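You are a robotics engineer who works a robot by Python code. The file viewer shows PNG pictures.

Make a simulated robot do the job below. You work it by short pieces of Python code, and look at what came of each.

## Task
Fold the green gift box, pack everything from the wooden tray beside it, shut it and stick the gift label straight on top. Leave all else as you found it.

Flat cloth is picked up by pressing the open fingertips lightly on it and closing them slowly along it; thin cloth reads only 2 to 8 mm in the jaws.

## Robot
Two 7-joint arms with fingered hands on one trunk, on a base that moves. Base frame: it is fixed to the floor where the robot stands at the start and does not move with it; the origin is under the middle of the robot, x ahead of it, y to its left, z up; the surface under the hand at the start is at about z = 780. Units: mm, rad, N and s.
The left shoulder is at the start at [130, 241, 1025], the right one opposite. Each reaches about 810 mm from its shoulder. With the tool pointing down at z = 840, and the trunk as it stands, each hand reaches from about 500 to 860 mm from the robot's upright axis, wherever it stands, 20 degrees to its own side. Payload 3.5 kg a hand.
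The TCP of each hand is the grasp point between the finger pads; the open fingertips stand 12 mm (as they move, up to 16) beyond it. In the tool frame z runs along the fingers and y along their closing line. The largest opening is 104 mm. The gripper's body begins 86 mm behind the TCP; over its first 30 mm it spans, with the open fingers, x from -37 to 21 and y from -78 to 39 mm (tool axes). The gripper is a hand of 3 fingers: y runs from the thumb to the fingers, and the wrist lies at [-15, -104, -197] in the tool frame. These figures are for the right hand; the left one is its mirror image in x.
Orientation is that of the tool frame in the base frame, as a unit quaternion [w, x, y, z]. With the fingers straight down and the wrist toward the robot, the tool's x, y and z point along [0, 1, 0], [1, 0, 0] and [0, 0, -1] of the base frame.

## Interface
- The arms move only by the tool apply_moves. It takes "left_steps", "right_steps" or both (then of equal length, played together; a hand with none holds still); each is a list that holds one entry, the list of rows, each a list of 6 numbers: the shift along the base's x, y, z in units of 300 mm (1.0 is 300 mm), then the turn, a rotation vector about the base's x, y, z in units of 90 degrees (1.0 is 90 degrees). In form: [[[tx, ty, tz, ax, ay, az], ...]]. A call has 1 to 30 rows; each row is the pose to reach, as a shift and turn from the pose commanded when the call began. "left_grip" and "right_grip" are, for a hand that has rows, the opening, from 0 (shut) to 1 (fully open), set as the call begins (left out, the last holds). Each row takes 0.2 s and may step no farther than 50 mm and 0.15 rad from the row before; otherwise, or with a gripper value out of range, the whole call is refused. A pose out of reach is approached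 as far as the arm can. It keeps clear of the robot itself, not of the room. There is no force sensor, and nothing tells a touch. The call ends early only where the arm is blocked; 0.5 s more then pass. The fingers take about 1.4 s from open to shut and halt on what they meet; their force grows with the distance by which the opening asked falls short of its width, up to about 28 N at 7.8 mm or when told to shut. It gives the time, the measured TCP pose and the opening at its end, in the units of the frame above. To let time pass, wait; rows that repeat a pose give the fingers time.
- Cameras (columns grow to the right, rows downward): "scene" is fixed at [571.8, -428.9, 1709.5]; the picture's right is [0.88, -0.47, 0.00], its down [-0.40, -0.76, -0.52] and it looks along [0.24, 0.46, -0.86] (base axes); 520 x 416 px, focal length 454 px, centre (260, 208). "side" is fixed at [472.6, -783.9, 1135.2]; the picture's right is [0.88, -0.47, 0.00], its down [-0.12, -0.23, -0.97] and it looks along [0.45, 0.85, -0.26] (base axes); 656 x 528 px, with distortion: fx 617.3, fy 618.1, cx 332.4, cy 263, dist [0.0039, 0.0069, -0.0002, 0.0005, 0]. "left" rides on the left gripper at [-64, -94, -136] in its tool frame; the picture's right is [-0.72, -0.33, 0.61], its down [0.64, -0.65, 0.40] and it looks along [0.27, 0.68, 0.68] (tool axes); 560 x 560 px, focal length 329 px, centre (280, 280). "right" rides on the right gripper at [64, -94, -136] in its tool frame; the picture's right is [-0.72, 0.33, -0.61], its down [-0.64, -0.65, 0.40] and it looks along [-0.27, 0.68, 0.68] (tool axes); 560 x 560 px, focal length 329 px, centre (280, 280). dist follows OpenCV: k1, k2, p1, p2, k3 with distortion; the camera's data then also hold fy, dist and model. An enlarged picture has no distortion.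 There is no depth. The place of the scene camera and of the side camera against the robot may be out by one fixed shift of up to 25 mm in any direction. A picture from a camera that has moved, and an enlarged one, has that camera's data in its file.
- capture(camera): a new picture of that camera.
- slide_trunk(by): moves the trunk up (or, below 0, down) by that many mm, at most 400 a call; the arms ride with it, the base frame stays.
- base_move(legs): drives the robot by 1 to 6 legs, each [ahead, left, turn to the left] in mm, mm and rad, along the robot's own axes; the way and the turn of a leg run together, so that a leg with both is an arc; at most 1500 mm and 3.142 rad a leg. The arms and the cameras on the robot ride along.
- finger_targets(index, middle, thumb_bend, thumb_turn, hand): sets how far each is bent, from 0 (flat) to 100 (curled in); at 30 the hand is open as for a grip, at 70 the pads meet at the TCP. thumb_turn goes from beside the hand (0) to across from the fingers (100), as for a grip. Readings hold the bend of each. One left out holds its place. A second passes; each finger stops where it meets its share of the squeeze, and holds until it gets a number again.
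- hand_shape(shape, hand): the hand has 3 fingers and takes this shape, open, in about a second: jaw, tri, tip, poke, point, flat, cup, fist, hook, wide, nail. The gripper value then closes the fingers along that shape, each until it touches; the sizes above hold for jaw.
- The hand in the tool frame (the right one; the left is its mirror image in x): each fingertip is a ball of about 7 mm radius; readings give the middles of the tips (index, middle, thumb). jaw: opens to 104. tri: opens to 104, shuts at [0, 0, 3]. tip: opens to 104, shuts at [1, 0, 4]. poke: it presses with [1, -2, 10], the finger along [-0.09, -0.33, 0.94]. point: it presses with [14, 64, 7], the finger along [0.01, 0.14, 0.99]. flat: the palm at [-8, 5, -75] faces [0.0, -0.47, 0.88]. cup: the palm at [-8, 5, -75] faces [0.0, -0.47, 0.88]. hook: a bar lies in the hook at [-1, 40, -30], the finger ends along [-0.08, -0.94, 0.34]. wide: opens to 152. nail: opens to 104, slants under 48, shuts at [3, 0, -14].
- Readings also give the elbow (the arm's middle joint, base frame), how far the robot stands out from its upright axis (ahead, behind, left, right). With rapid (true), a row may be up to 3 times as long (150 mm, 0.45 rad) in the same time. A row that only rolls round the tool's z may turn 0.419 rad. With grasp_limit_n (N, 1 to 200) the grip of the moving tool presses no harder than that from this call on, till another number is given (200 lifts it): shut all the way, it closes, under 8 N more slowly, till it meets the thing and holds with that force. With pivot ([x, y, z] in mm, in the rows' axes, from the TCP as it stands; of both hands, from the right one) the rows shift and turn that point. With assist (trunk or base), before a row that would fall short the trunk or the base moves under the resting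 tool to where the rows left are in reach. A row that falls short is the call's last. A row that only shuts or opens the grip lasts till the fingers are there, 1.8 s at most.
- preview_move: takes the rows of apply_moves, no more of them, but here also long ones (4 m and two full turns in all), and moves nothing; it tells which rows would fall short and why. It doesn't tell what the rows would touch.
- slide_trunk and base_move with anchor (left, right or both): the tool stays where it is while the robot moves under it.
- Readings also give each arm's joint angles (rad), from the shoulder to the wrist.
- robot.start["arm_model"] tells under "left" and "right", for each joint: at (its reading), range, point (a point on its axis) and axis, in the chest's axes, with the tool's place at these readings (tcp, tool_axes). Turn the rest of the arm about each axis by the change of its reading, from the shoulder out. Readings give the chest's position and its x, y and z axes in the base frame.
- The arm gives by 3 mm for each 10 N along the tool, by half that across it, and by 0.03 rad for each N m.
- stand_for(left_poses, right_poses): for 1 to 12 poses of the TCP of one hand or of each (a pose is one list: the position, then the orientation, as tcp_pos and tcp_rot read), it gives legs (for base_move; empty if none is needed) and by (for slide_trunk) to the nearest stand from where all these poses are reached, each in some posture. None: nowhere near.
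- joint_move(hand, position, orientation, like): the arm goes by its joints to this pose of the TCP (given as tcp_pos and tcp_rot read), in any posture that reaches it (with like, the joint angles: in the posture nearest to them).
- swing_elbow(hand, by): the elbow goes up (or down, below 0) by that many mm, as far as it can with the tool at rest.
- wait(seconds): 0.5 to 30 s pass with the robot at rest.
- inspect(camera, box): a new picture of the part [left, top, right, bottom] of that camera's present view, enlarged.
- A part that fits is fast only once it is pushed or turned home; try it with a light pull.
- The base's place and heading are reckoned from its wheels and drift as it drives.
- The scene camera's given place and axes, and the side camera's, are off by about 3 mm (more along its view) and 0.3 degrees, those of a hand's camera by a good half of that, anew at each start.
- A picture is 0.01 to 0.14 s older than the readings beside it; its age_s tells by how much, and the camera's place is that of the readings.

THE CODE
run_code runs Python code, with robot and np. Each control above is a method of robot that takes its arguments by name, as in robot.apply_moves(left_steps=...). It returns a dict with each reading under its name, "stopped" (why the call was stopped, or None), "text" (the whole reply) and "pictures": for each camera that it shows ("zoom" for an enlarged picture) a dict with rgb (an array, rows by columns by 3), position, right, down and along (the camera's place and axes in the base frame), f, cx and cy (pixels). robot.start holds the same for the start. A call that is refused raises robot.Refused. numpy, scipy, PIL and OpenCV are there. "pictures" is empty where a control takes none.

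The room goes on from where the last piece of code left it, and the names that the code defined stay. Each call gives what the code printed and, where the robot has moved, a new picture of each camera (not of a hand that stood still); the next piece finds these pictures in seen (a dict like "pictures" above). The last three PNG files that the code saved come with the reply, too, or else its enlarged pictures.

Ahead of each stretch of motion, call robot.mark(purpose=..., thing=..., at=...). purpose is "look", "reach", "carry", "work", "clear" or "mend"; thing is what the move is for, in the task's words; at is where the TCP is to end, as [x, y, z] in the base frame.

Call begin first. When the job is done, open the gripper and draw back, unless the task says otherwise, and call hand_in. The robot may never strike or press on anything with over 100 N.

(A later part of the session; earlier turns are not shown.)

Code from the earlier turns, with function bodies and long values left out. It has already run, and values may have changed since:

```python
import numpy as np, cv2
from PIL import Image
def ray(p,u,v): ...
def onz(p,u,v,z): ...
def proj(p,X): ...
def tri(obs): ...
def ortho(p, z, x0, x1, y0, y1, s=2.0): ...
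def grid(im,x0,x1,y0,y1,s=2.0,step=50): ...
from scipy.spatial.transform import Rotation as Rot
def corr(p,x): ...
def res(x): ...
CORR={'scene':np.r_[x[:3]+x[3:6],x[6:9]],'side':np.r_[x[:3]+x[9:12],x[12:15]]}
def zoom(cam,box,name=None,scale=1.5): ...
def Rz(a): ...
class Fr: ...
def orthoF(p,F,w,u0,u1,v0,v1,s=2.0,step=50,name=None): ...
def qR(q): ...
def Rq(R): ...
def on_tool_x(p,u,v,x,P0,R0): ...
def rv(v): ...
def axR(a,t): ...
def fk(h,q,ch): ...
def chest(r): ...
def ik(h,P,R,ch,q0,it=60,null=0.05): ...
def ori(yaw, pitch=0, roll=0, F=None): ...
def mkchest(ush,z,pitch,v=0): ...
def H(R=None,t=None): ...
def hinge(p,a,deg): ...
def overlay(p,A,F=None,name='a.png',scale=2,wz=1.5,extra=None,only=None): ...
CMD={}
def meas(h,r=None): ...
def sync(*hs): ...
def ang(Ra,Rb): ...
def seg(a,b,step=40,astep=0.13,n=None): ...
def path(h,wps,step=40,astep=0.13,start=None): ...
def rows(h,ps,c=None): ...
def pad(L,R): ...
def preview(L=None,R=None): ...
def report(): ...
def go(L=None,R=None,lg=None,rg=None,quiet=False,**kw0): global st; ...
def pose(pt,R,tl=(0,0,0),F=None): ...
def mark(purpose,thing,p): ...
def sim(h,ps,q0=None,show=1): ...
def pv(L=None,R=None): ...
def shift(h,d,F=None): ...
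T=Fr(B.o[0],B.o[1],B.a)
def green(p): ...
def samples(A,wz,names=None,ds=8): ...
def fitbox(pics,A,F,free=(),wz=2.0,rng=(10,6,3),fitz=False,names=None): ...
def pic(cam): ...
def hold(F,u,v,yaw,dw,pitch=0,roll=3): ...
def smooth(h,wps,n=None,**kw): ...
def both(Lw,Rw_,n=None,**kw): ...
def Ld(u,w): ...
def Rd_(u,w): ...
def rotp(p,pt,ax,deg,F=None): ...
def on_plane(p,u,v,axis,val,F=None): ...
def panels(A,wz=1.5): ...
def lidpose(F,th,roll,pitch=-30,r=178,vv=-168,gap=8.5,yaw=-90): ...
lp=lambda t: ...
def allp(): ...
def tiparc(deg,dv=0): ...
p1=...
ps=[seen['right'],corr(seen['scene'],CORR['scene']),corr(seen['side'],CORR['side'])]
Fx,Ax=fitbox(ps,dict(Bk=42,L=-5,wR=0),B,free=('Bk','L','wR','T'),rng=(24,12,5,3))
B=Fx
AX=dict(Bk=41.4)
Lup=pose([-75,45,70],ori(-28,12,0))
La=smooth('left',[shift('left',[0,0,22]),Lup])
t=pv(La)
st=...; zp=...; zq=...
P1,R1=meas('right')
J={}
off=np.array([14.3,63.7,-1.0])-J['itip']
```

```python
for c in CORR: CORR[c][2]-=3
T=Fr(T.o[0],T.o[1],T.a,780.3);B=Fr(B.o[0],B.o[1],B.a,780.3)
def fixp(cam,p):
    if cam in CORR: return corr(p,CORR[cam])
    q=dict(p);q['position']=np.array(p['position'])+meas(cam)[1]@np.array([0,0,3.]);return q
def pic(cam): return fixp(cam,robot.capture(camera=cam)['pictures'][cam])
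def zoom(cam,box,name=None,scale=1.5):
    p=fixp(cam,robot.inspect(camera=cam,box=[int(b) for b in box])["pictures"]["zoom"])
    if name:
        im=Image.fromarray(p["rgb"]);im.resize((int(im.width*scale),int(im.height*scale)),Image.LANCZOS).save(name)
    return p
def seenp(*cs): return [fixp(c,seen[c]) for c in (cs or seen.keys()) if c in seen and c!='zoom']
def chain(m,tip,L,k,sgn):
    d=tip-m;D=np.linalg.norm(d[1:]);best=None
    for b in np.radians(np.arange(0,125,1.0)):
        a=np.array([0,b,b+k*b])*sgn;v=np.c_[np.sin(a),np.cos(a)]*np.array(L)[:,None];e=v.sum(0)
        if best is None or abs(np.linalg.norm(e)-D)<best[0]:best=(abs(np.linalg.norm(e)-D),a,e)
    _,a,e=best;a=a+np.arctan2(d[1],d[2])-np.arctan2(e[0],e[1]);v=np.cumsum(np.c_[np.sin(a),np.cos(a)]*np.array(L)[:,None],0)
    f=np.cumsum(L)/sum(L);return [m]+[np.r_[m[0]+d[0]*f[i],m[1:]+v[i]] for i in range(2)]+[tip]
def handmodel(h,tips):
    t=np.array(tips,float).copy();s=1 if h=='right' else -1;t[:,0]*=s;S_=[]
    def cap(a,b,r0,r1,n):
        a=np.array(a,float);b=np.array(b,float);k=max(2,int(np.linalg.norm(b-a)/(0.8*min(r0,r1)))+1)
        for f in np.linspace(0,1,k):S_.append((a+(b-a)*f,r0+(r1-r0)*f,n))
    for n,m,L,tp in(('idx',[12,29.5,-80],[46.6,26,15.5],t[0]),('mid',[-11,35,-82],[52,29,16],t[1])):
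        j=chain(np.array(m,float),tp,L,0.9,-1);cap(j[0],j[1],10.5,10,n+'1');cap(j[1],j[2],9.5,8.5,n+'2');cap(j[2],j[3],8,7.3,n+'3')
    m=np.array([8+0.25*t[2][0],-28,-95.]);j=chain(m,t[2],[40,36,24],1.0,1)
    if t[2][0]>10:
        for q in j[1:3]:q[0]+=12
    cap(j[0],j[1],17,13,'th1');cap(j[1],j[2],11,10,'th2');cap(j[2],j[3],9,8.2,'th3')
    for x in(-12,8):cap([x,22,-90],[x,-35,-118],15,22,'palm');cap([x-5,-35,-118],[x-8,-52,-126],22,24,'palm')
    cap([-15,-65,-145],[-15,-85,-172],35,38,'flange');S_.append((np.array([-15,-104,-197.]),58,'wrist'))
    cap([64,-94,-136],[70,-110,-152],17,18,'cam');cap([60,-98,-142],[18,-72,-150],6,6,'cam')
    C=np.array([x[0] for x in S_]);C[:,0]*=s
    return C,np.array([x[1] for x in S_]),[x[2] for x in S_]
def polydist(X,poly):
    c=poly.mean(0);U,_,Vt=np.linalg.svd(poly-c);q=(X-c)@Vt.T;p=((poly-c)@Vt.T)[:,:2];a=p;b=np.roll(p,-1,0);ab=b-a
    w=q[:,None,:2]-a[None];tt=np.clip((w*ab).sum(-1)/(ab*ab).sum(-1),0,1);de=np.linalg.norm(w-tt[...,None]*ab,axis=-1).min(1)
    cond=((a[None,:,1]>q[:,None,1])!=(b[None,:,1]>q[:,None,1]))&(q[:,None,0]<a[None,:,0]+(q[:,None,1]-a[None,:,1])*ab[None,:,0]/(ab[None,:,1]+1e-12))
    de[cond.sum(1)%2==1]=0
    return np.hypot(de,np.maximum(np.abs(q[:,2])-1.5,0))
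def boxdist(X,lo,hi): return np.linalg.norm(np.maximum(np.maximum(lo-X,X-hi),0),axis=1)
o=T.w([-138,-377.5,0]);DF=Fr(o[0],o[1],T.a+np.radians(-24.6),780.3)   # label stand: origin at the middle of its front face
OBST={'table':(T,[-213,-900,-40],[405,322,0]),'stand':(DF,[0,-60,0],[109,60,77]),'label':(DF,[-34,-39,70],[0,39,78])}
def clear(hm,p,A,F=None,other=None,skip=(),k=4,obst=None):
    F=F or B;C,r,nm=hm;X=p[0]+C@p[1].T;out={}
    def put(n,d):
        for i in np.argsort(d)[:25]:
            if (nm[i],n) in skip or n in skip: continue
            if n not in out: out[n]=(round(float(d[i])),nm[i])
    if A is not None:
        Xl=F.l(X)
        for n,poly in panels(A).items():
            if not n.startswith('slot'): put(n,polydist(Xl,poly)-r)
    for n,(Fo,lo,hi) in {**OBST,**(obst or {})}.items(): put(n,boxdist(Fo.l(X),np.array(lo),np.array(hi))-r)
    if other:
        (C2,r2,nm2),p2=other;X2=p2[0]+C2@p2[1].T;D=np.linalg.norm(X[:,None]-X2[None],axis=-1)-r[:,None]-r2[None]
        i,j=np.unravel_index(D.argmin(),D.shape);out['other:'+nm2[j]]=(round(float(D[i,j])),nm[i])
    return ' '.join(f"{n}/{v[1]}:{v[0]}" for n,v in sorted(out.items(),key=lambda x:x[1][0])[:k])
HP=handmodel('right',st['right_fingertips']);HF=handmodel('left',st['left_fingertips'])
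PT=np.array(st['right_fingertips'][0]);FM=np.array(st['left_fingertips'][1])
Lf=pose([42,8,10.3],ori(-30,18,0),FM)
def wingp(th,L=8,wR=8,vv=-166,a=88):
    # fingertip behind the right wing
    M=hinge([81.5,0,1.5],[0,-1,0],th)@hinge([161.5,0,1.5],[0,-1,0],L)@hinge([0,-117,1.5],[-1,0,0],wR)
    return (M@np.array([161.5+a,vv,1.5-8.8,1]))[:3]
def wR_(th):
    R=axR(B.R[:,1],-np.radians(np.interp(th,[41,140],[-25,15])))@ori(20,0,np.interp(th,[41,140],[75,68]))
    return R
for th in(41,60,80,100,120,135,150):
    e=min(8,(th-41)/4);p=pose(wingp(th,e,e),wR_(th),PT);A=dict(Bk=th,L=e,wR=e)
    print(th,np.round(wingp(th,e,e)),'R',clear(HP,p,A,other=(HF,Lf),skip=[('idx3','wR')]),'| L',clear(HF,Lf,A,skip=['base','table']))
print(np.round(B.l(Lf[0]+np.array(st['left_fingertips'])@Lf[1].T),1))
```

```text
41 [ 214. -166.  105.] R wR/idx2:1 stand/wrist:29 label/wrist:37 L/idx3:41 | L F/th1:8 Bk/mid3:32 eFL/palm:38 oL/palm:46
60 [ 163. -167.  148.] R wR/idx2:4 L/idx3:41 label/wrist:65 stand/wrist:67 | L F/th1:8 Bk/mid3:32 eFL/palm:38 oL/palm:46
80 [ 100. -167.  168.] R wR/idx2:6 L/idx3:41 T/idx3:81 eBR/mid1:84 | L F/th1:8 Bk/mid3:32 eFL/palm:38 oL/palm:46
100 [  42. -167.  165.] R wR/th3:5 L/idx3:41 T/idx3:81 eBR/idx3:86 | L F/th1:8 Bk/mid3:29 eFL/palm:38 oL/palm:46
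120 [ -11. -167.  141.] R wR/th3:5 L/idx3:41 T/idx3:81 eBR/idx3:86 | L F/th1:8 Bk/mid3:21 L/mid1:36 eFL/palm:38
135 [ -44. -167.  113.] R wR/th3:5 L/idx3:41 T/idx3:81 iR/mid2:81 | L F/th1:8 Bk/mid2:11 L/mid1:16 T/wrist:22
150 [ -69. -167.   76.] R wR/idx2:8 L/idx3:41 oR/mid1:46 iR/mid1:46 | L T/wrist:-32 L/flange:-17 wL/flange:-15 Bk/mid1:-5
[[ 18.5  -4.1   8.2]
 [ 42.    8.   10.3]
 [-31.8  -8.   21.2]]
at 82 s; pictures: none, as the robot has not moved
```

```python
for yaw,pt,rl in((-30,18,-5),(-30,22,-5),(-42,21,-5),(-50,21,-5)):
    Lf=pose([44,0,10.3],ori(yaw,pt,rl),FM)
    print(yaw,pt,np.round(B.l(Lf[0]+np.array(st['left_fingertips'])@Lf[1].T),1).tolist(),clear(HF,Lf,dict(Bk=143,L=8),k=7),pv(smooth('left',[Lf])))
def armclear(h,ps,show=2,A=None):
    q=np.array(st[h+'_joint angles'],float);ch=chest(st);worst=(1e9,)
    for i,(P,R) in enumerate(ps):
        q,e,pp=ik(h,P,R,ch,q,it=25,null=0.01)
        X=np.array([pp[3]+(pp[5]-pp[3])*f for f in np.linspace(0,.85,8)]);r=np.r_[68,np.full(7,48)]
        for n,(Fo,lo,hi) in OBST.items():
            d=boxdist(Fo.l(X),np.array(lo),np.array(hi))-r
            if d.min()<worst[0]:worst=(round(float(d.min())),n,i)
    print('arm',worst,'q_end',np.round(q,2),'err',round(e,1),'elb',np.round(B.l(pp[3])))
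def wR_(th):
    return axR(B.R[:,1],-np.radians(np.interp(th,[41,140],[-5,12])))@ori(np.interp(th,[41,140],[12,22]),0,np.interp(th,[41,140],[66,68]))
def wp(th,dv=0,gap=0):
    e=np.clip((th-41)/4,0,8);t=np.radians(th+e)
    return pose(wingp(th,e,e)+[gap*np.sin(t),dv,-gap*np.cos(t)],wR_(th),PT)
Lf=pose([44,0,10.3],ori(-42,21,-5),FM)
for th in(41,60,80,100,120,135,143):
    e=min(8,(th-41)/4);print(th,clear(HP,wp(th),dict(Bk=th,L=e,wR=e),other=(HF,Lf),skip=[('idx3','wR')]))
Ra=smooth('right',[wp(50,-50,15),wp(41,-42,22),wp(41,-5,18),wp(41,0,10)])
for p in Ra: print(clear(HP,p,AX,k=2))
Rb=[wp(t) for t in range(47,140,6)]
print(len(Ra),pv(None,Ra+Rb));armclear('right',Ra+Rb)
```

```text
-30 18 [[20.1, -11.5, 10.0], [44.0, 0.0, 10.3], [-29.6, -13.0, 25.3]] T/wrist:-13 L/wrist:-5 wL/wrist:-2 base/idx3:0 Bk/mid1:3 table/idx3:3 F/th1:12 ok
-30 22 [[20.2, -11.5, 9.0], [44.0, -0.0, 10.3], [-30.4, -12.6, 21.2]] base/idx3:-1 table/idx3:2 T/wrist:3 F/th1:4 Bk/mid2:4 L/mid1:7 wL/wrist:9 ok
-42 21 [[18.3, -6.3, 9.2], [44.0, 0.0, 10.3], [-31.2, 3.0, 22.2]] wL/wrist:-17 base/idx3:-1 Bk/mid1:2 table/idx3:2 L/mid1:4 F/th1:7 T/wrist:23 ok
-50 21 [[17.6, -2.7, 9.2], [44.0, 0.0, 10.3], [-30.1, 13.5, 22.2]] wL/wrist:-29 base/idx3:-1 Bk/mid1:-1 table/idx3:2 L/mid1:3 F/th1:11 eFL/th1:23 ok
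41 wR/idx2:-7 stand/palm:32 label/wrist:33 L/idx3:41
60 wR/idx2:-1 L/idx3:41 label/palm:69 eBR/mid1:72
80 wR/idx2:4 L/idx3:41 T/idx3:81 eBR/mid1:82
100 wR/th3:4 L/idx3:41 T/idx3:81 eBR/idx3:86
120 wR/th3:4 L/idx3:41 T/idx3:81 eBR/idx3:86
135 wR/th3:6 L/idx3:41 T/idx3:81 iR/mid2:83
143 wR/th3:8 L/idx3:41 iR/mid1:64 oR/mid1:65
wR/idx3:63 eBR/mid1:91
wR/idx3:57 stand/mid1:81
wR/idx3:51 stand/palm:71
wR/idx3:46 stand/palm:62
wR/idx3:40 label/palm:53
wR/idx3:35 label/palm:45
wR/idx3:30 label/palm:41
wR/idx3:27 label/wrist:39
wR/idx3:23 label/palm:41
wR/idx3:19 stand/palm:30
wR/th3:15 stand/palm:18
wR/th3:1 stand/palm:25
12 ok
arm (51, 'label', 10) q_end [ 0.88  1.41 -1.61  2.1   0.5   0.44  1.46] err 0.0 elb [-266. -580.  319.]
at 82 s; pictures: scene, side
```

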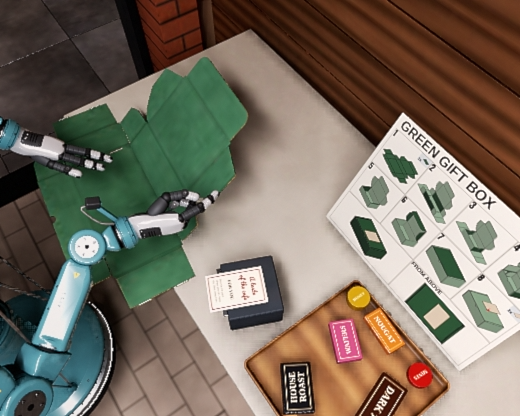

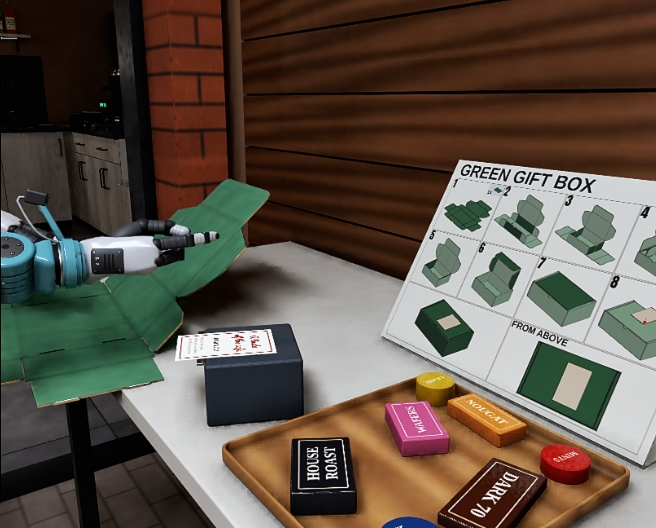

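```python
RLf=ori(-30,20,-4)
Lf0=pose([43,0,22],RLf,FM);Lf=pose([43,0,10.3-5.5],RLf,FM)
Ra=smooth('right',[wp(52,-50,15),wp(42,-40,17),wp(41.5,-6,14)])
La=smooth('left',[Lf0],n=len(Ra)-3)+seg(Lf0,Lf,n=3)
for p in Ra[-5:]: print(clear(HP,p,AX,k=3))
t=pv(La,Ra);print(t)
if t=='ok':
    mark('reach','green gift box: base and lid wing',Ra[-1])
    go(La,Ra);print(T.l(st['right_elbow']))
```

```text
wR/idx3:30 label/wrist:44 stand/palm:50
wR/idx3:27 label/palm:45 stand/palm:47
wR/idx3:19 label/palm:41 stand/palm:42
wR/idx3:14 stand/palm:22 label/wrist:23
wR/th3:6 stand/palm:22 label/wrist:23
ok
["left joints allow a turn about the tool's z of: [5.236, -1.047]", "right joints allow a turn about the tool's z of: [0.175, -0.698]"]
l tcp [-44.5  36.6 -47.4] meas-cmd [0.2 0.5 1.5] rot [-0.6 -0.4  0.1] open 0.1 q [0.34, 0.64, -0.95, 2.0, 0.06, -0.61, 0.62]
   tips [[20.9, -11.3, 8.1], [41.7, 1.5, 9.6], [-31.8, -12.0, 18.7]] [0.0, 0.0, 70.0, 0.0]
r tcp [ 161.  -191.2   89.4] meas-cmd [ 0.9 -1.   1.6] rot [ 0.  -0.1  0.1] open 0.0 q [1.21, 0.87, -1.45, 1.2, -0.31, 0.61, 2.8]
   tips [[222.2, -172.5, 96.7], [167.3, -247.9, 102.8], [196.2, -201.6, 114.0]] [28.0, 100.0, 99.0, 87.0]
[-394.01328004 -455.04735986  271.1       ]
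at 85 s; pictures: scene, right, left, side
```

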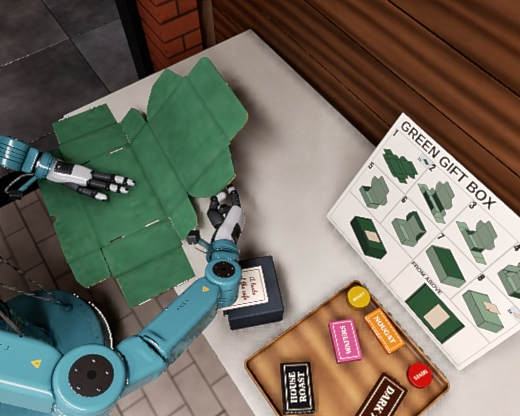

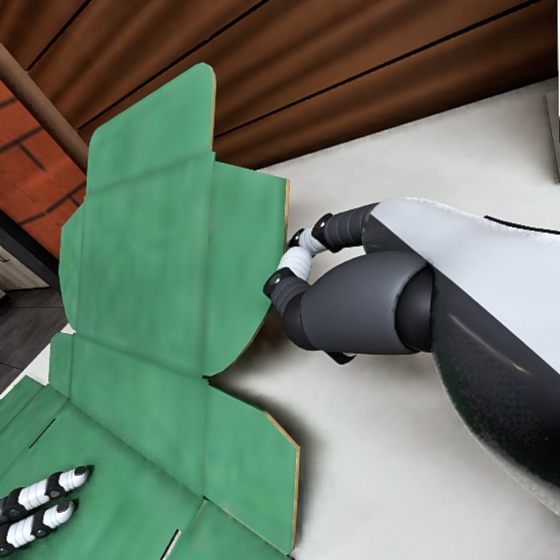

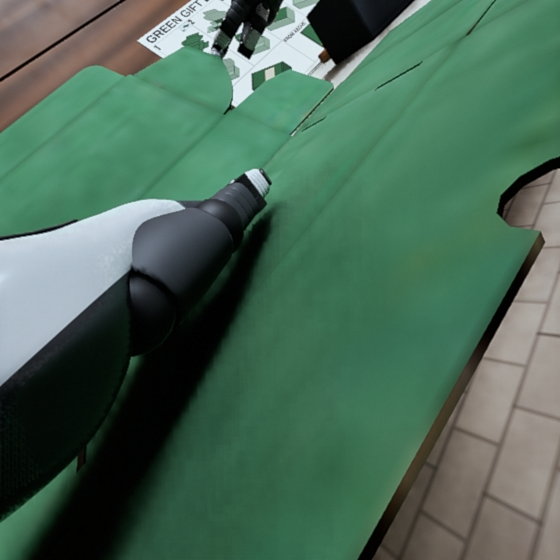

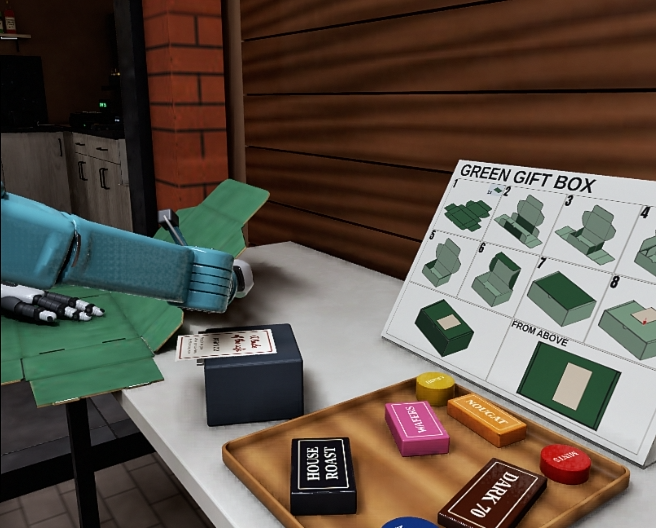

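```python
Lf=pose([43,0,10.3-11],ori(-30,17.5,-4),FM)
Rb=[wp(44,-2,6)]+[wp(t,-1) for t in range(50,131,8)]
La=seg(CMD['left'],Lf,n=2)
t=pv(La,Rb);print(t)
if t=='ok':
    mark('work','green gift box: back wall',Rb[-1])
    go(La,Rb);print(T.l(st['right_elbow']))
    ps=allp()
    Fx,Ax=fitbox(ps,dict(Bk=128,L=8,wR=8),B,free=('tilt','Bk','L','wR'),rng=(20,12,5,3))
    overlay(ps[2],Ax,Fx,name='a.png',scale=2);
```

```text
ok
["left joints allow a turn about the tool's z of: [1.047, -1.222]", "right joints allow a turn about the tool's z of: [0.175, -5.585]"]
l tcp [-45.7  35.9 -46.3] meas-cmd [ 0.9 -1.4  3.9] rot [-0.7 -1.6  0.2] open 96.0 q [0.36, 0.64, -0.96, 2.01, 0.08, -0.66, 0.61]
   tips [[20.7, -14.7, 9.2], [42.4, -0.4, 7.1], [-31.8, -14.1, 18.6]] [0.0, 0.0, 70.0, 0.0]
r tcp [ -88.8 -195.5  102.1] meas-cmd [-0.3 -0.7  2.8] rot [-0.1  0.  -0.2] open 0.0 q [0.54, 1.42, -1.17, 2.13, 0.28, 0.38, 1.74]
   tips [[-34.9, -168.3, 124.6], [-77.4, -251.1, 116.6], [-59.7, -201.5, 134.8]] [29.0, 100.0, 99.0, 87.0]
[-548.06817454 -535.5764818   314.8       ]
n [271, 42, 297, 323] med 0.97 in T [-204.   13.   -0.] -6.21 {'tilt': np.float64(0.8), 'Bk': np.float64(125.3), 'L': np.float64(14.3), 'wR': np.float64(8.3)}
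at 88 s; pictures: scene, right, left, side, a.png
```

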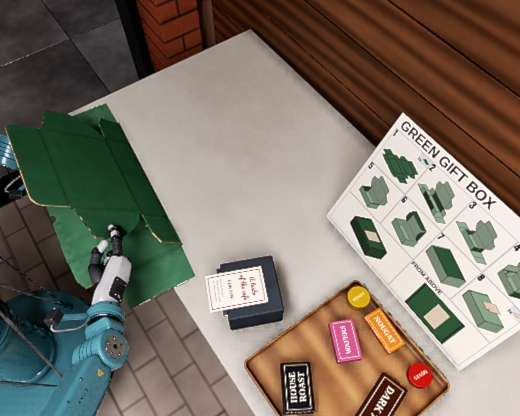

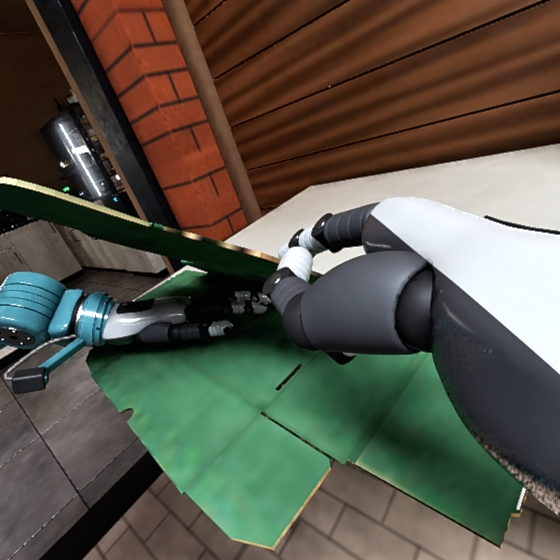

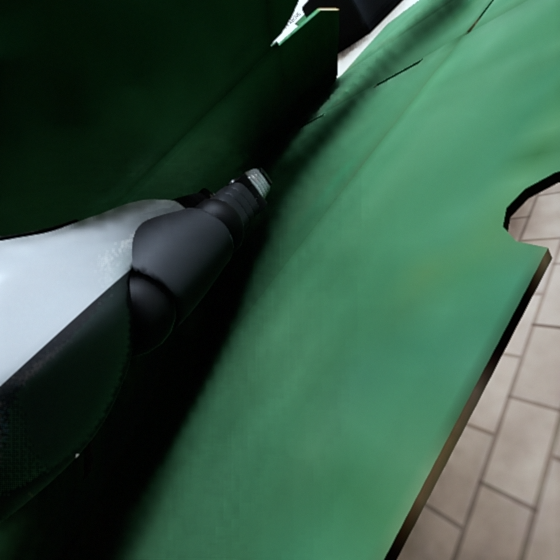

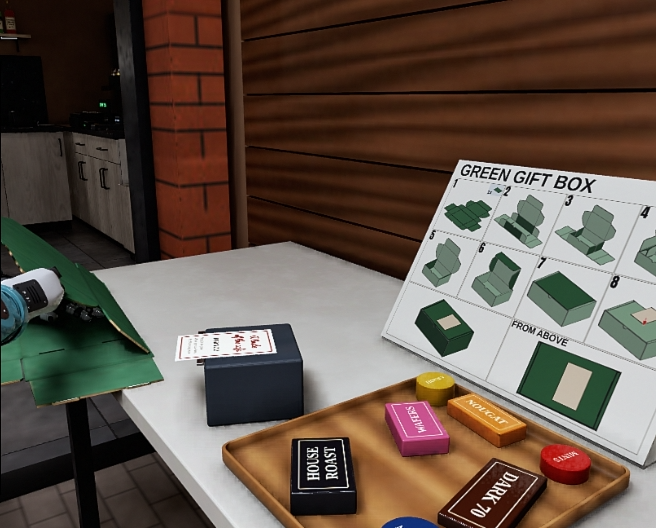

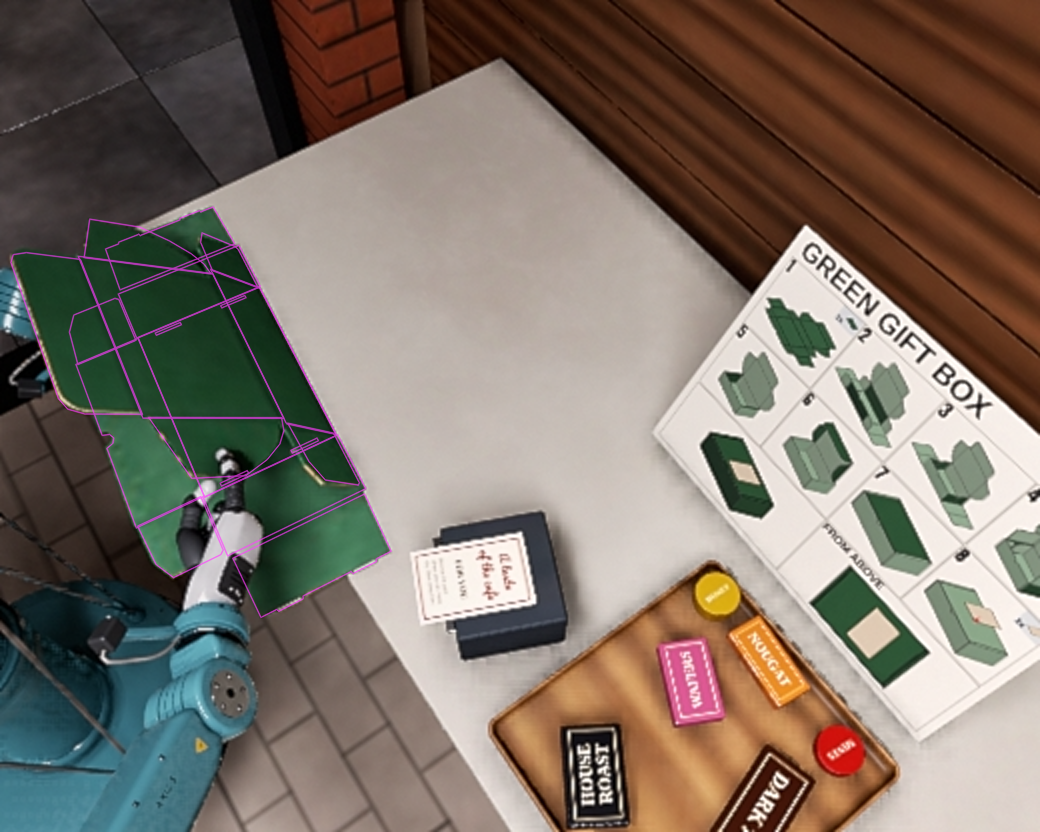

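```python
Rb=[wp(t,-1) for t in(135,139,142)]
go(None,Rb,quiet=True);p1=[pic('right'),pic('scene'),pic('side')]
Rc=[wp(t,-1) for t in(136,128,120,112,104,96,89,83,78,74)]
go(None,Rc)
fitbox(p1,dict(Bk=135,L=15,wR=8),B,free=('Bk','L','wR'),rng=(12,5,3))
ps=allp()
Fx,Ax=fitbox(ps,dict(Bk=80,L=3,wR=0),B,free=('Bk','L','wR'),rng=(30,20,12,5,3))
overlay(ps[3],Ax,Fx,name='a.png',scale=1.8);
```

```text
["right joints allow a turn about the tool's z of: [0.175, -1.92]"]
l tcp [-44.7  38.4 -45.9] meas-cmd [1.9 1.1 4.3] rot [-0.8 -1.7  0.1] open 96.0 q [0.36, 0.64, -0.96, 2.01, 0.08, -0.66, 0.61]
   tips [[21.5, -12.1, 9.7], [43.3, 2.6, 6.7], [-31.1, -11.5, 19.1]] [0.0, 0.0, 70.0, 0.0]
r tcp [  59.3 -188.6  151.9] meas-cmd [1.7 0.5 0.8] rot [ 0.1 -0.1  0. ] open 96.1 q [1.22, 1.22, -1.48, 1.81, -0.29, 0.38, 2.75]
   tips [[118.6, -167.1, 164.2], [67.6, -245.1, 165.2], [92.6, -197.5, 179.7]] [29.0, 100.0, 99.0, 87.0]
n [394, 278, 263] med 1.0 in T [-203.1   12.6   -0. ] -6.2 {'Bk': np.float64(131.7), 'L': np.float64(20.3), 'wR': np.float64(11.7)}
n [179, 79, 300, 191] med 0.76 in T [-203.7   13.5    0. ] -6.18 {'Bk': np.float64(77.5), 'L': np.float64(3.9), 'wR': np.float64(3.2)}
at 92 s; pictures: scene, right, side, a.png
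```

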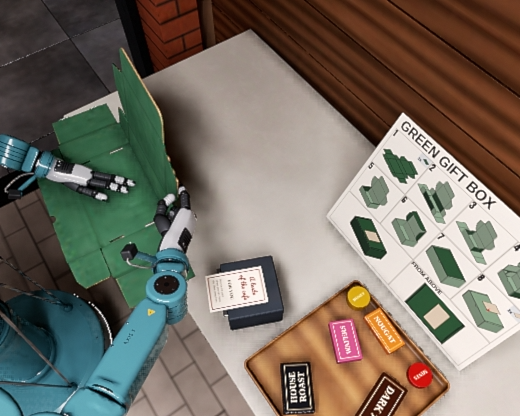

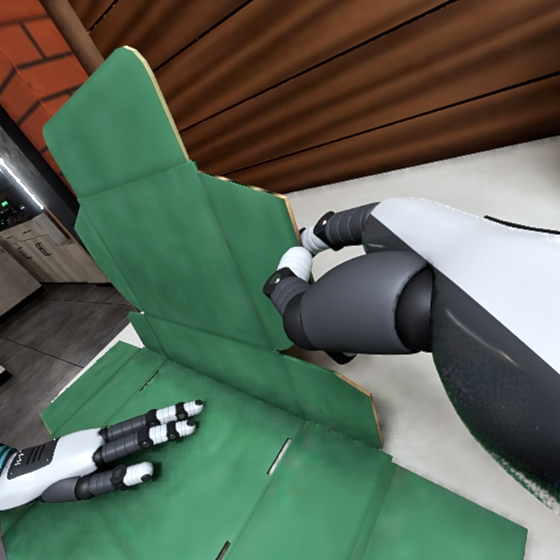

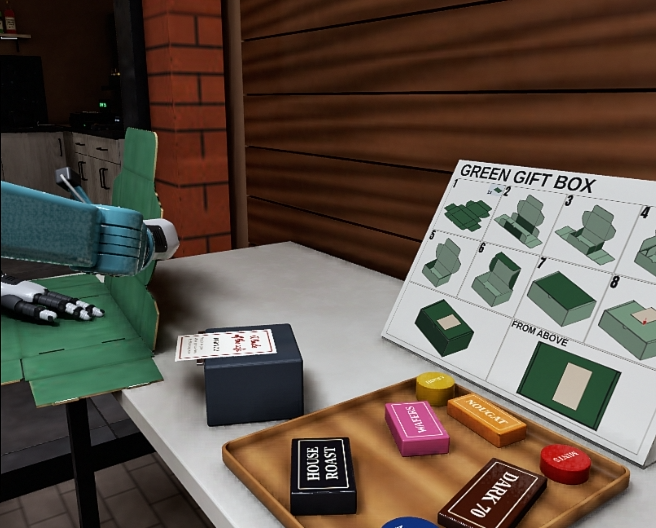

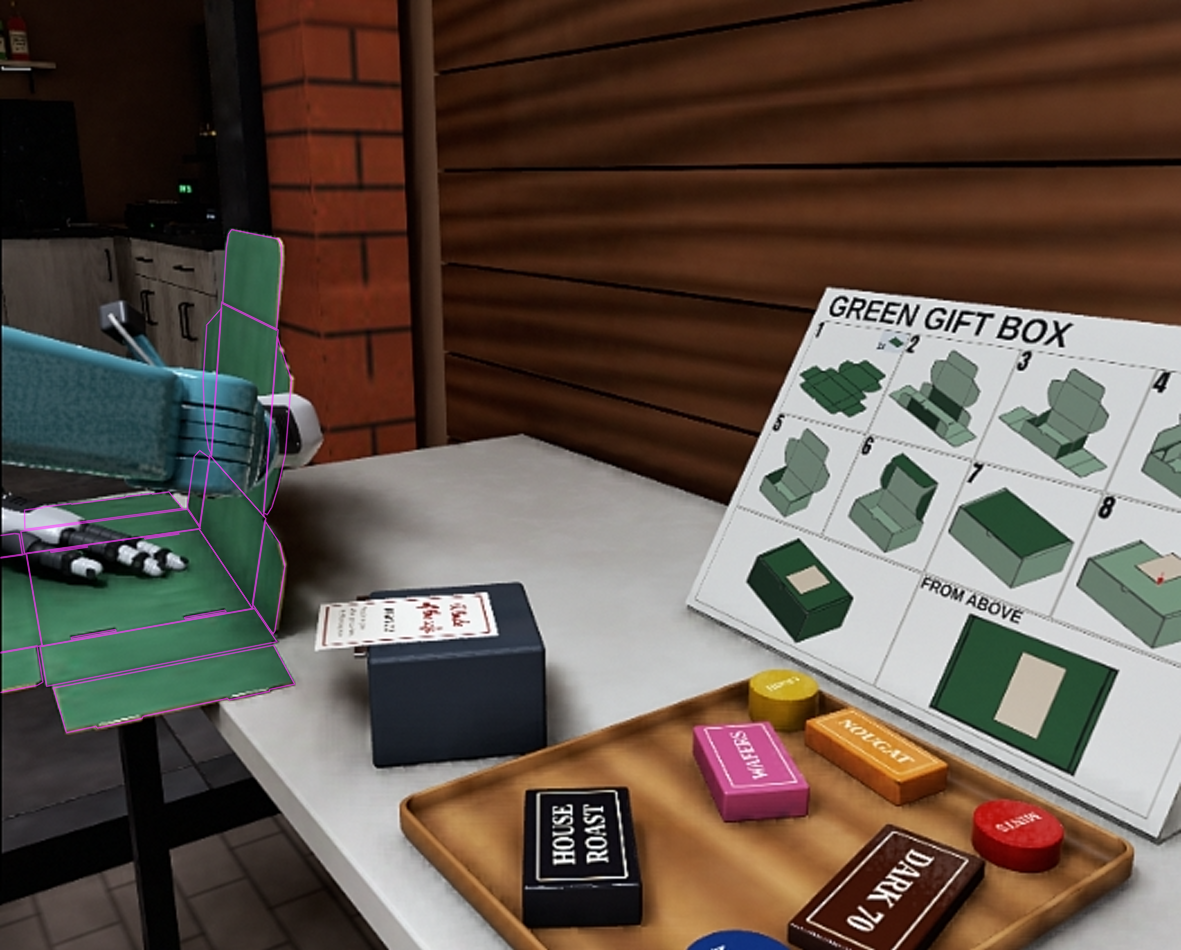

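```python
mark('clear','green gift box: back wall',wp(52,-5,8))
Rc=[wp(70,-1),wp(66,-1,2),wp(62,-1,4),wp(58,-2,6),wp(55,-3,8)]
go(None,Rc)
ps=allp()
Fx,Ax=fitbox(ps,dict(Bk=66,L=2,wR=0),B,free=('Bk','L','wR'),rng=(30,20,12,5,3))
overlay(ps[0],Ax,Fx,name='a.png',scale=1.8);print(clear(HP,meas('right'),Ax,Fx))
```

```text
["right joints allow a turn about the tool's z of: [0.175, -1.222]"]
l tcp [-44.5  38.2 -45.9] meas-cmd [2.1 0.9 4.3] rot [-0.7 -1.6  0.1] open 96.0 q [0.36, 0.64, -0.96, 2.01, 0.08, -0.66, 0.61]
   tips [[21.8, -12.4, 9.6], [42.6, 2.4, 6.6], [-30.8, -11.8, 19.0]] [0.0, 0.0, 70.0, 0.0]
r tcp [ 124.8 -188.3  125. ] meas-cmd [1.1 0.7 0.9] rot [ 0.2 -0.1 -0.2] open 96.1 q [1.26, 1.03, -1.51, 1.48, -0.28, 0.49, 2.8]
   tips [[185.4, -168.9, 133.8], [131.8, -245.0, 138.1], [159.2, -198.2, 150.9]] [29.0, 100.0, 99.0, 87.0]
n [163, 85, 292, 195] med 0.75 in T [-203.8   12.6   -0. ] -6.13 {'Bk': np.float64(56.7), 'L': np.float64(2.1), 'wR': np.float64(2.1)}
wR/th3:6 L/idx3:47 label/wrist:56 stand/palm:60
at 93 s; pictures: scene, right, side, a.png
```

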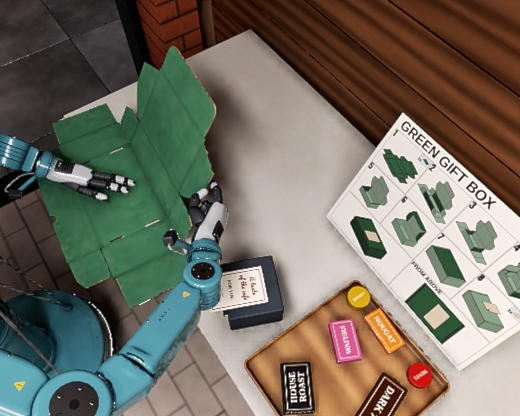

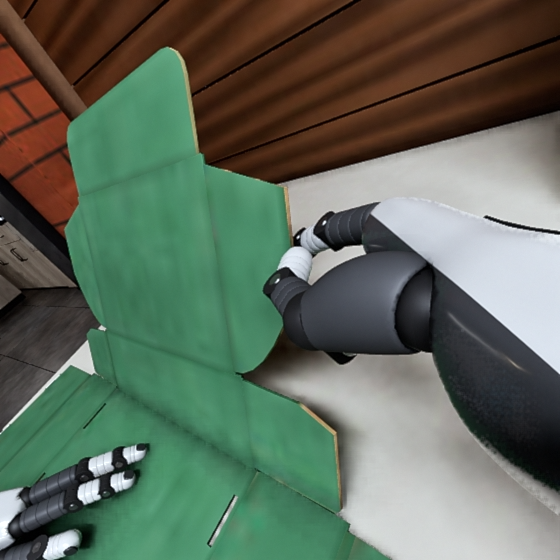

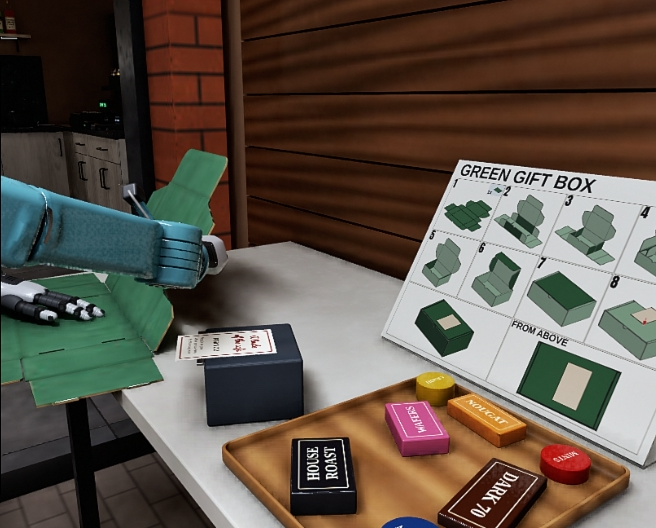

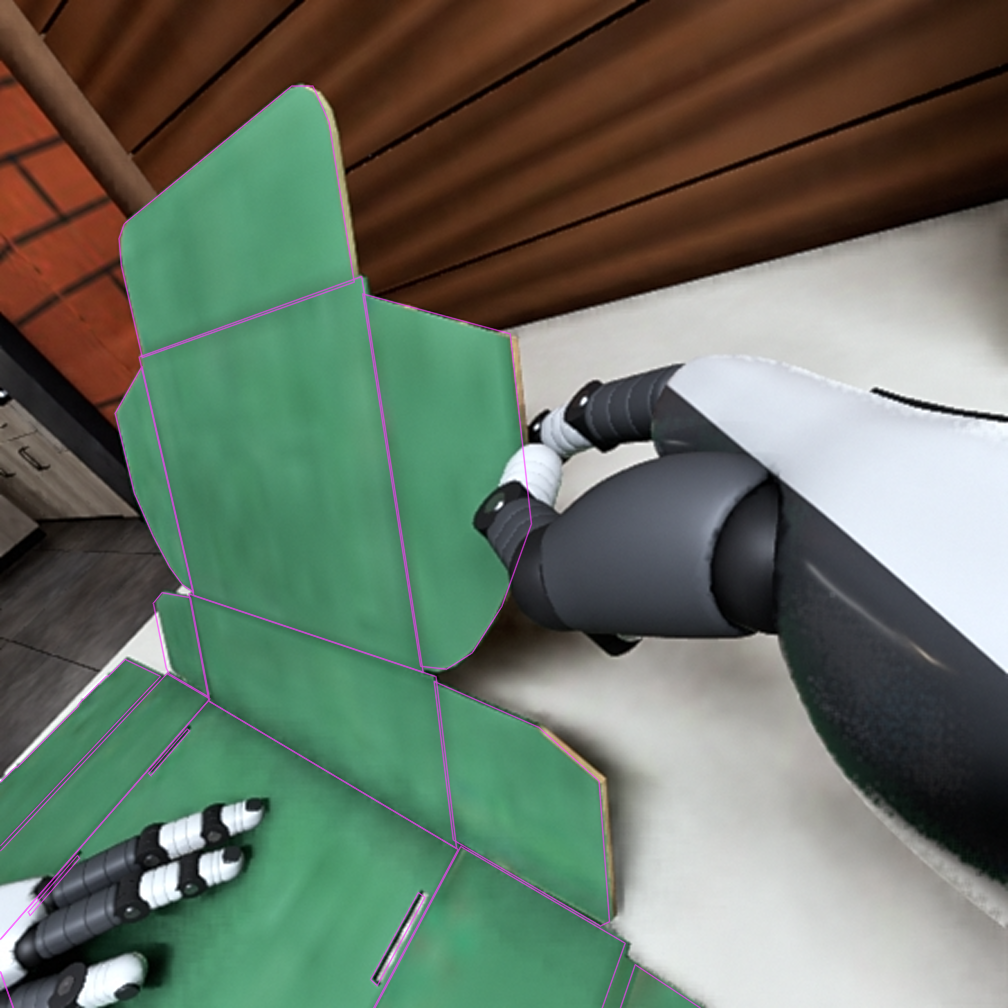

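```python
B=Fx;AX=dict(Bk=56.7,L=2,wR=2)
o=T.w([-168,10,0]);B3=Fr(o[0],o[1],T.a,780.3)
RLp=ori(-22,14,-3)
Lw=[pose([45,-5,20],ori(-30,18,-4),FM),pose([66,-52,16],RLp,FM)]
Lpush=(pose([66,-52,16],RLp,FM)[0]+T.R@np.array([13+39,0,-2]),RLp)
Bk_=B;B=B3;Rp=wp(52,-8,10);B=Bk_
La,Ra=both(Lw,[Rp])
Lb=seg(La[-1],Lpush,n=6)
for l,r in zip(La,Ra): print(clear(HF,l,AX,k=3),'|',clear(HP,r,AX,k=3))
print(clear(HF,Lpush,AX,B3),'|',clear(HP,Rp,AX,B3))
print(pv(La+Lb,Ra))
```

```text
base/idx3:5 table/idx3:8 F/th1:17 | wR/th3:1 L/idx3:49 label/wrist:54
base/idx3:7 table/idx3:10 Bk/mid3:17 | wR/th2:4 stand/wrist:52 label/wrist:55
base/idx3:6 table/idx3:9 Bk/mid3:12 | wR/th2:13 stand/wrist:51 label/wrist:60
Bk/mid3:2 base/idx3:4 table/idx3:7 F/th1:35 | wR/th3:9 stand/wrist:51 L/idx3:55 label/wrist:60
ok
at 93 s; pictures: scene, side
```

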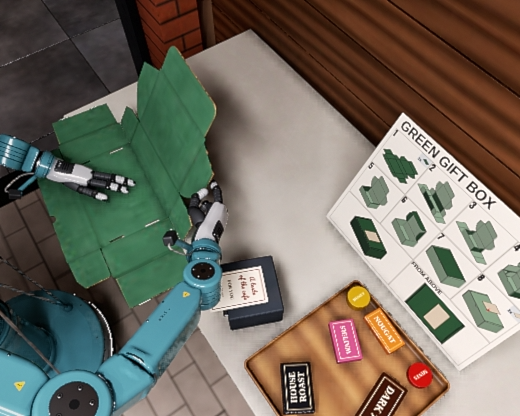

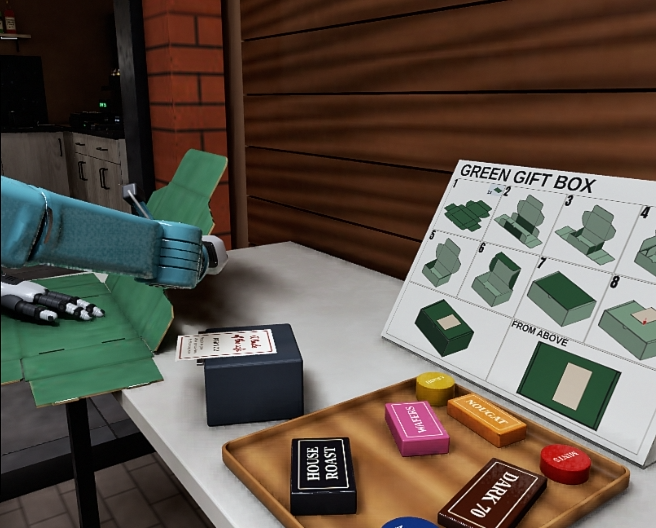

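```python
La,Ra=both(Lw,[shift('right',[15,-16,-3]),Rp],n=5)
Lb=seg(La[-1],Lpush,n=6)
mark('work','green gift box: push it back in',Lpush)
go(La+Lb,Ra)
ps=allp()
Fx,Ax=fitbox(ps,AX,B3,free=('Bk',),rng=(20,12,5,3))
```

```text
["left joints allow a turn about the tool's z of: [3.665, -0.873]", "right joints allow a turn about the tool's z of: [0.175, -0.349]"]
l tcp [ 20.6 -20.6 -29. ] meas-cmd [-0.7  0.   0.8] rot [-0.2 -0.  -0. ] open 96.0 q [0.53, 0.32, -0.96, 1.81, 0.05, -0.96, 0.63]
   tips [[97.5, -63.5, 18.8], [116.9, -45.9, 14.6], [46.2, -70.8, 32.0]] [0.0, 0.0, 70.0, 0.0]
r tcp [ 189.1 -177.   117.3] meas-cmd [-0.  -0.   0.5] rot [ 0.3 -0.  -0.2] open 96.1 q [1.34, 0.7, -1.5, 0.88, -0.29, 0.87, 2.77]
   tips [[247.6, -151.7, 125.6], [201.8, -232.7, 130.3], [224.6, -183.5, 142.9]] [29.0, 100.0, 99.0, 87.0]
n [149, 88, 290, 278] med 0.74 in T [-170.3    3.     0. ] -0.69 {'Bk': np.float64(56.6)}
at 97 s; pictures: scene, right, left, side
```

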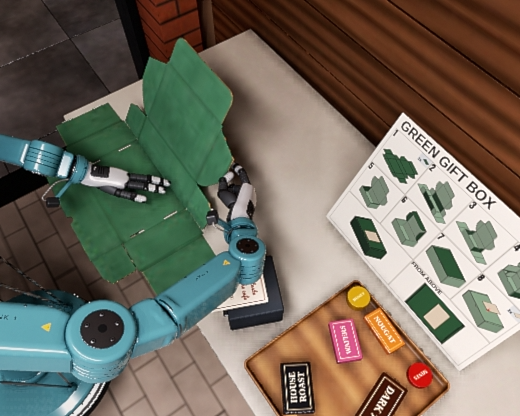

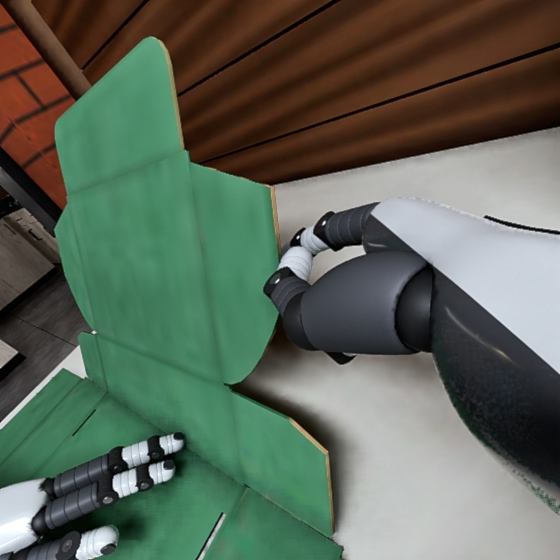

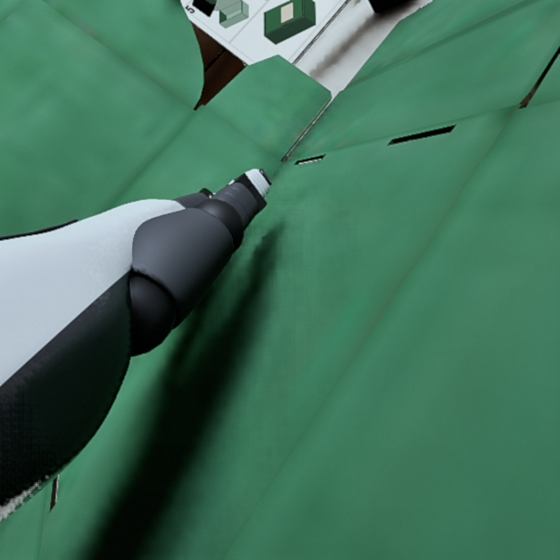

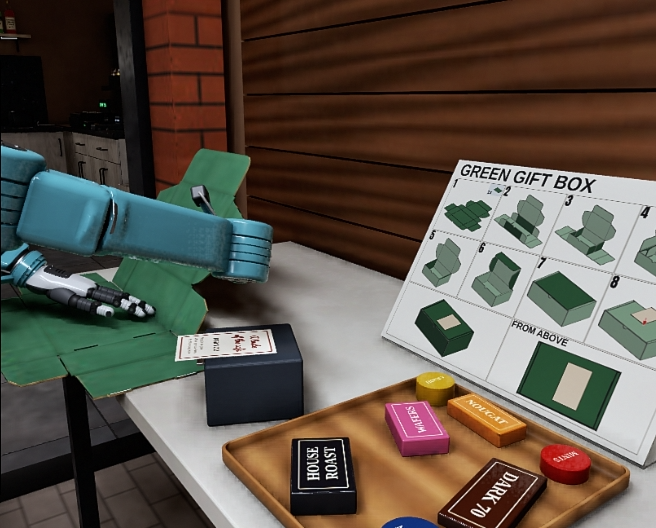

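```python
B=Fx
HP=handmodel('right',st['right_fingertips'])
def slerp(Ra,Rb,f): return rv(Rot.from_matrix(Rb@Ra.T).as_rotvec()*f)@Ra
O2=ori(75,18,18)
KT=[57,92,108,124,140,152,176]
def bkp(th,gap=0,L=None):
    r=np.interp(th,KT,[168,168,156,130,95,68,62]);v=np.interp(th,KT,[-166,-166,-156,-128,-100,-84,-80])
    L=np.interp(th,KT,[3,8,10,10,7,4,4]) if L is None else L;wR=np.interp(th,KT,[3,6,6,3,2,2,2])
    M=hinge([81.5,0,1.5],[0,-1,0],th)
    if r>80:M=M@hinge([161.5,0,1.5],[0,-1,0],L)
    if v<-117:M=M@hinge([0,-117,1.5],[-1,0,0],wR)
    X=(M@np.array([81.5+r,v,1.5-8.8-gap,1]))[:3]
    R=slerp(wR_(min(th,100)),O2,np.interp(th,[88,128],[0,1]))
    return pose(X,R,PT),dict(Bk=th,L=L,wR=wR)
RLs=ori(-22,15.5,-4);Ls=pose([62,250,10.3-15],RLs,FM);Ls_real=pose([62,250,8],ori(-22,18,-4),FM)
for th in(57,70,85,95,102,108,116,124,132,140,152,165,176):
    p,A=bkp(th);print(th,np.round(B.l(p[0]+p[1]@PT)),clear(HP,p,A,skip=[('idx3','wR'),('idx3','L'),('idx3','Bk')]),'| L',clear(HF,Ls_real,A,skip=['iL','table','oL'],k=2))
Rb=path('right',[bkp(t)[0] for t in list(range(57,90,8))+list(range(94,140,4))+[142,147,152,160,168,176]])
La=smooth('left',[pose([55,-30,35],ori(-22,14,-3),FM),pose([50,200,40],ori(-22,15,-4),FM),pose([62,250,22],RLs,FM)]);La+=seg(La[-1],Ls,n=4)
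for l in La[::2]: print(clear(HF,l,AX,k=3))
print(len(Rb),pv(La),pv(None,Rb));armclear('right',Rb)
```

```text
57 [ 174. -166.  142.] wR/idx2:-4 L/idx2:54 stand/wrist:63 label/wrist:65 | L eFL/th1:45 eBL/mid3:45
70 [ 137. -167.  160.] wR/idx2:-1 L/idx2:54 label/wrist:75 stand/wrist:76 | L eBL/mid3:44 eFL/th1:45
85 [  90. -167.  169.] wR/idx2:2 L/idx2:54 label/wrist:79 T/idx3:83 | L eBL/mid3:43 eFL/th1:45
95 [  58. -165.  166.] wR/idx2:4 L/idx2:52 label/wrist:76 eBR/idx3:81 | L eBL/mid3:43 eFL/th1:45
102 [  40. -160.  156.] wR/th3:1 L/idx2:47 label/wrist:75 eBR/idx3:76 | L eBL/idx3:42 eFL/th1:45
108 [  25. -157.  147.] wR/th3:-2 L/idx2:43 eBR/idx3:71 label/palm:74 | L eBL/idx3:41 eFL/th1:45
116 [  15. -143.  128.] wR/th3:-6 L/idx2:29 eBR/idx3:58 Bk/idx2:66 | L eBL/idx3:39 eFL/th1:45
124 [   8. -128.  109.] wR/th2:-8 L/idx2:17 eBR/mid1:44 Bk/idx2:50 | L eBL/idx3:36 eFL/th1:45
132 [   8. -114.   88.] wR/th2:-3 L/idx2:11 eBR/idx3:28 Bk/idx2:33 | L eBL/idx3:34 eFL/th1:45
140 [  12. -100.   68.] wR/th2:-1 L/idx2:11 eBR/mid1:16 Bk/idx2:18 | L eBL/idx3:31 eFL/th1:45
152 [ 26. -84.  41.] wR/th2:1 Bk/th3:7 eBR/th3:8 L/th3:10 | L eBL/idx3:27 eFL/th1:45
165 [ 21. -82.  27.] wR/th2:7 eBR/mid2:9 Bk/th3:10 stand/wrist:11 | L eBL/idx3:25 wL/th2:43
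176 [ 20. -80.  15.] stand/wrist:0 base/idx3:3 label/wrist:4 eBR/mid1:6 | L eBL/idx3:25 wL/th2:44
base/idx3:17 Bk/mid3:20 table/idx3:20
base/mid3:26 table/mid3:29 Bk/mid3:34
base/mid3:28 oL/mid3:29 table/mid3:31
oL/mid3:28 iL/mid3:31 table/mid3:31
iL/idx3:12 table/idx3:15 oL/idx3:26
iL/idx3:-2 table/idx3:1 oL/th2:20
iL/idx3:-8 table/idx3:-7 oL/th3:12
24 ok ok
arm (25, 'label', 23) q_end [ 1.23  0.65 -1.55  1.09 -0.64  0.96  1.76] err 0.0 elb [-182. -406.  255.]
at 97 s; pictures: scene, side
```

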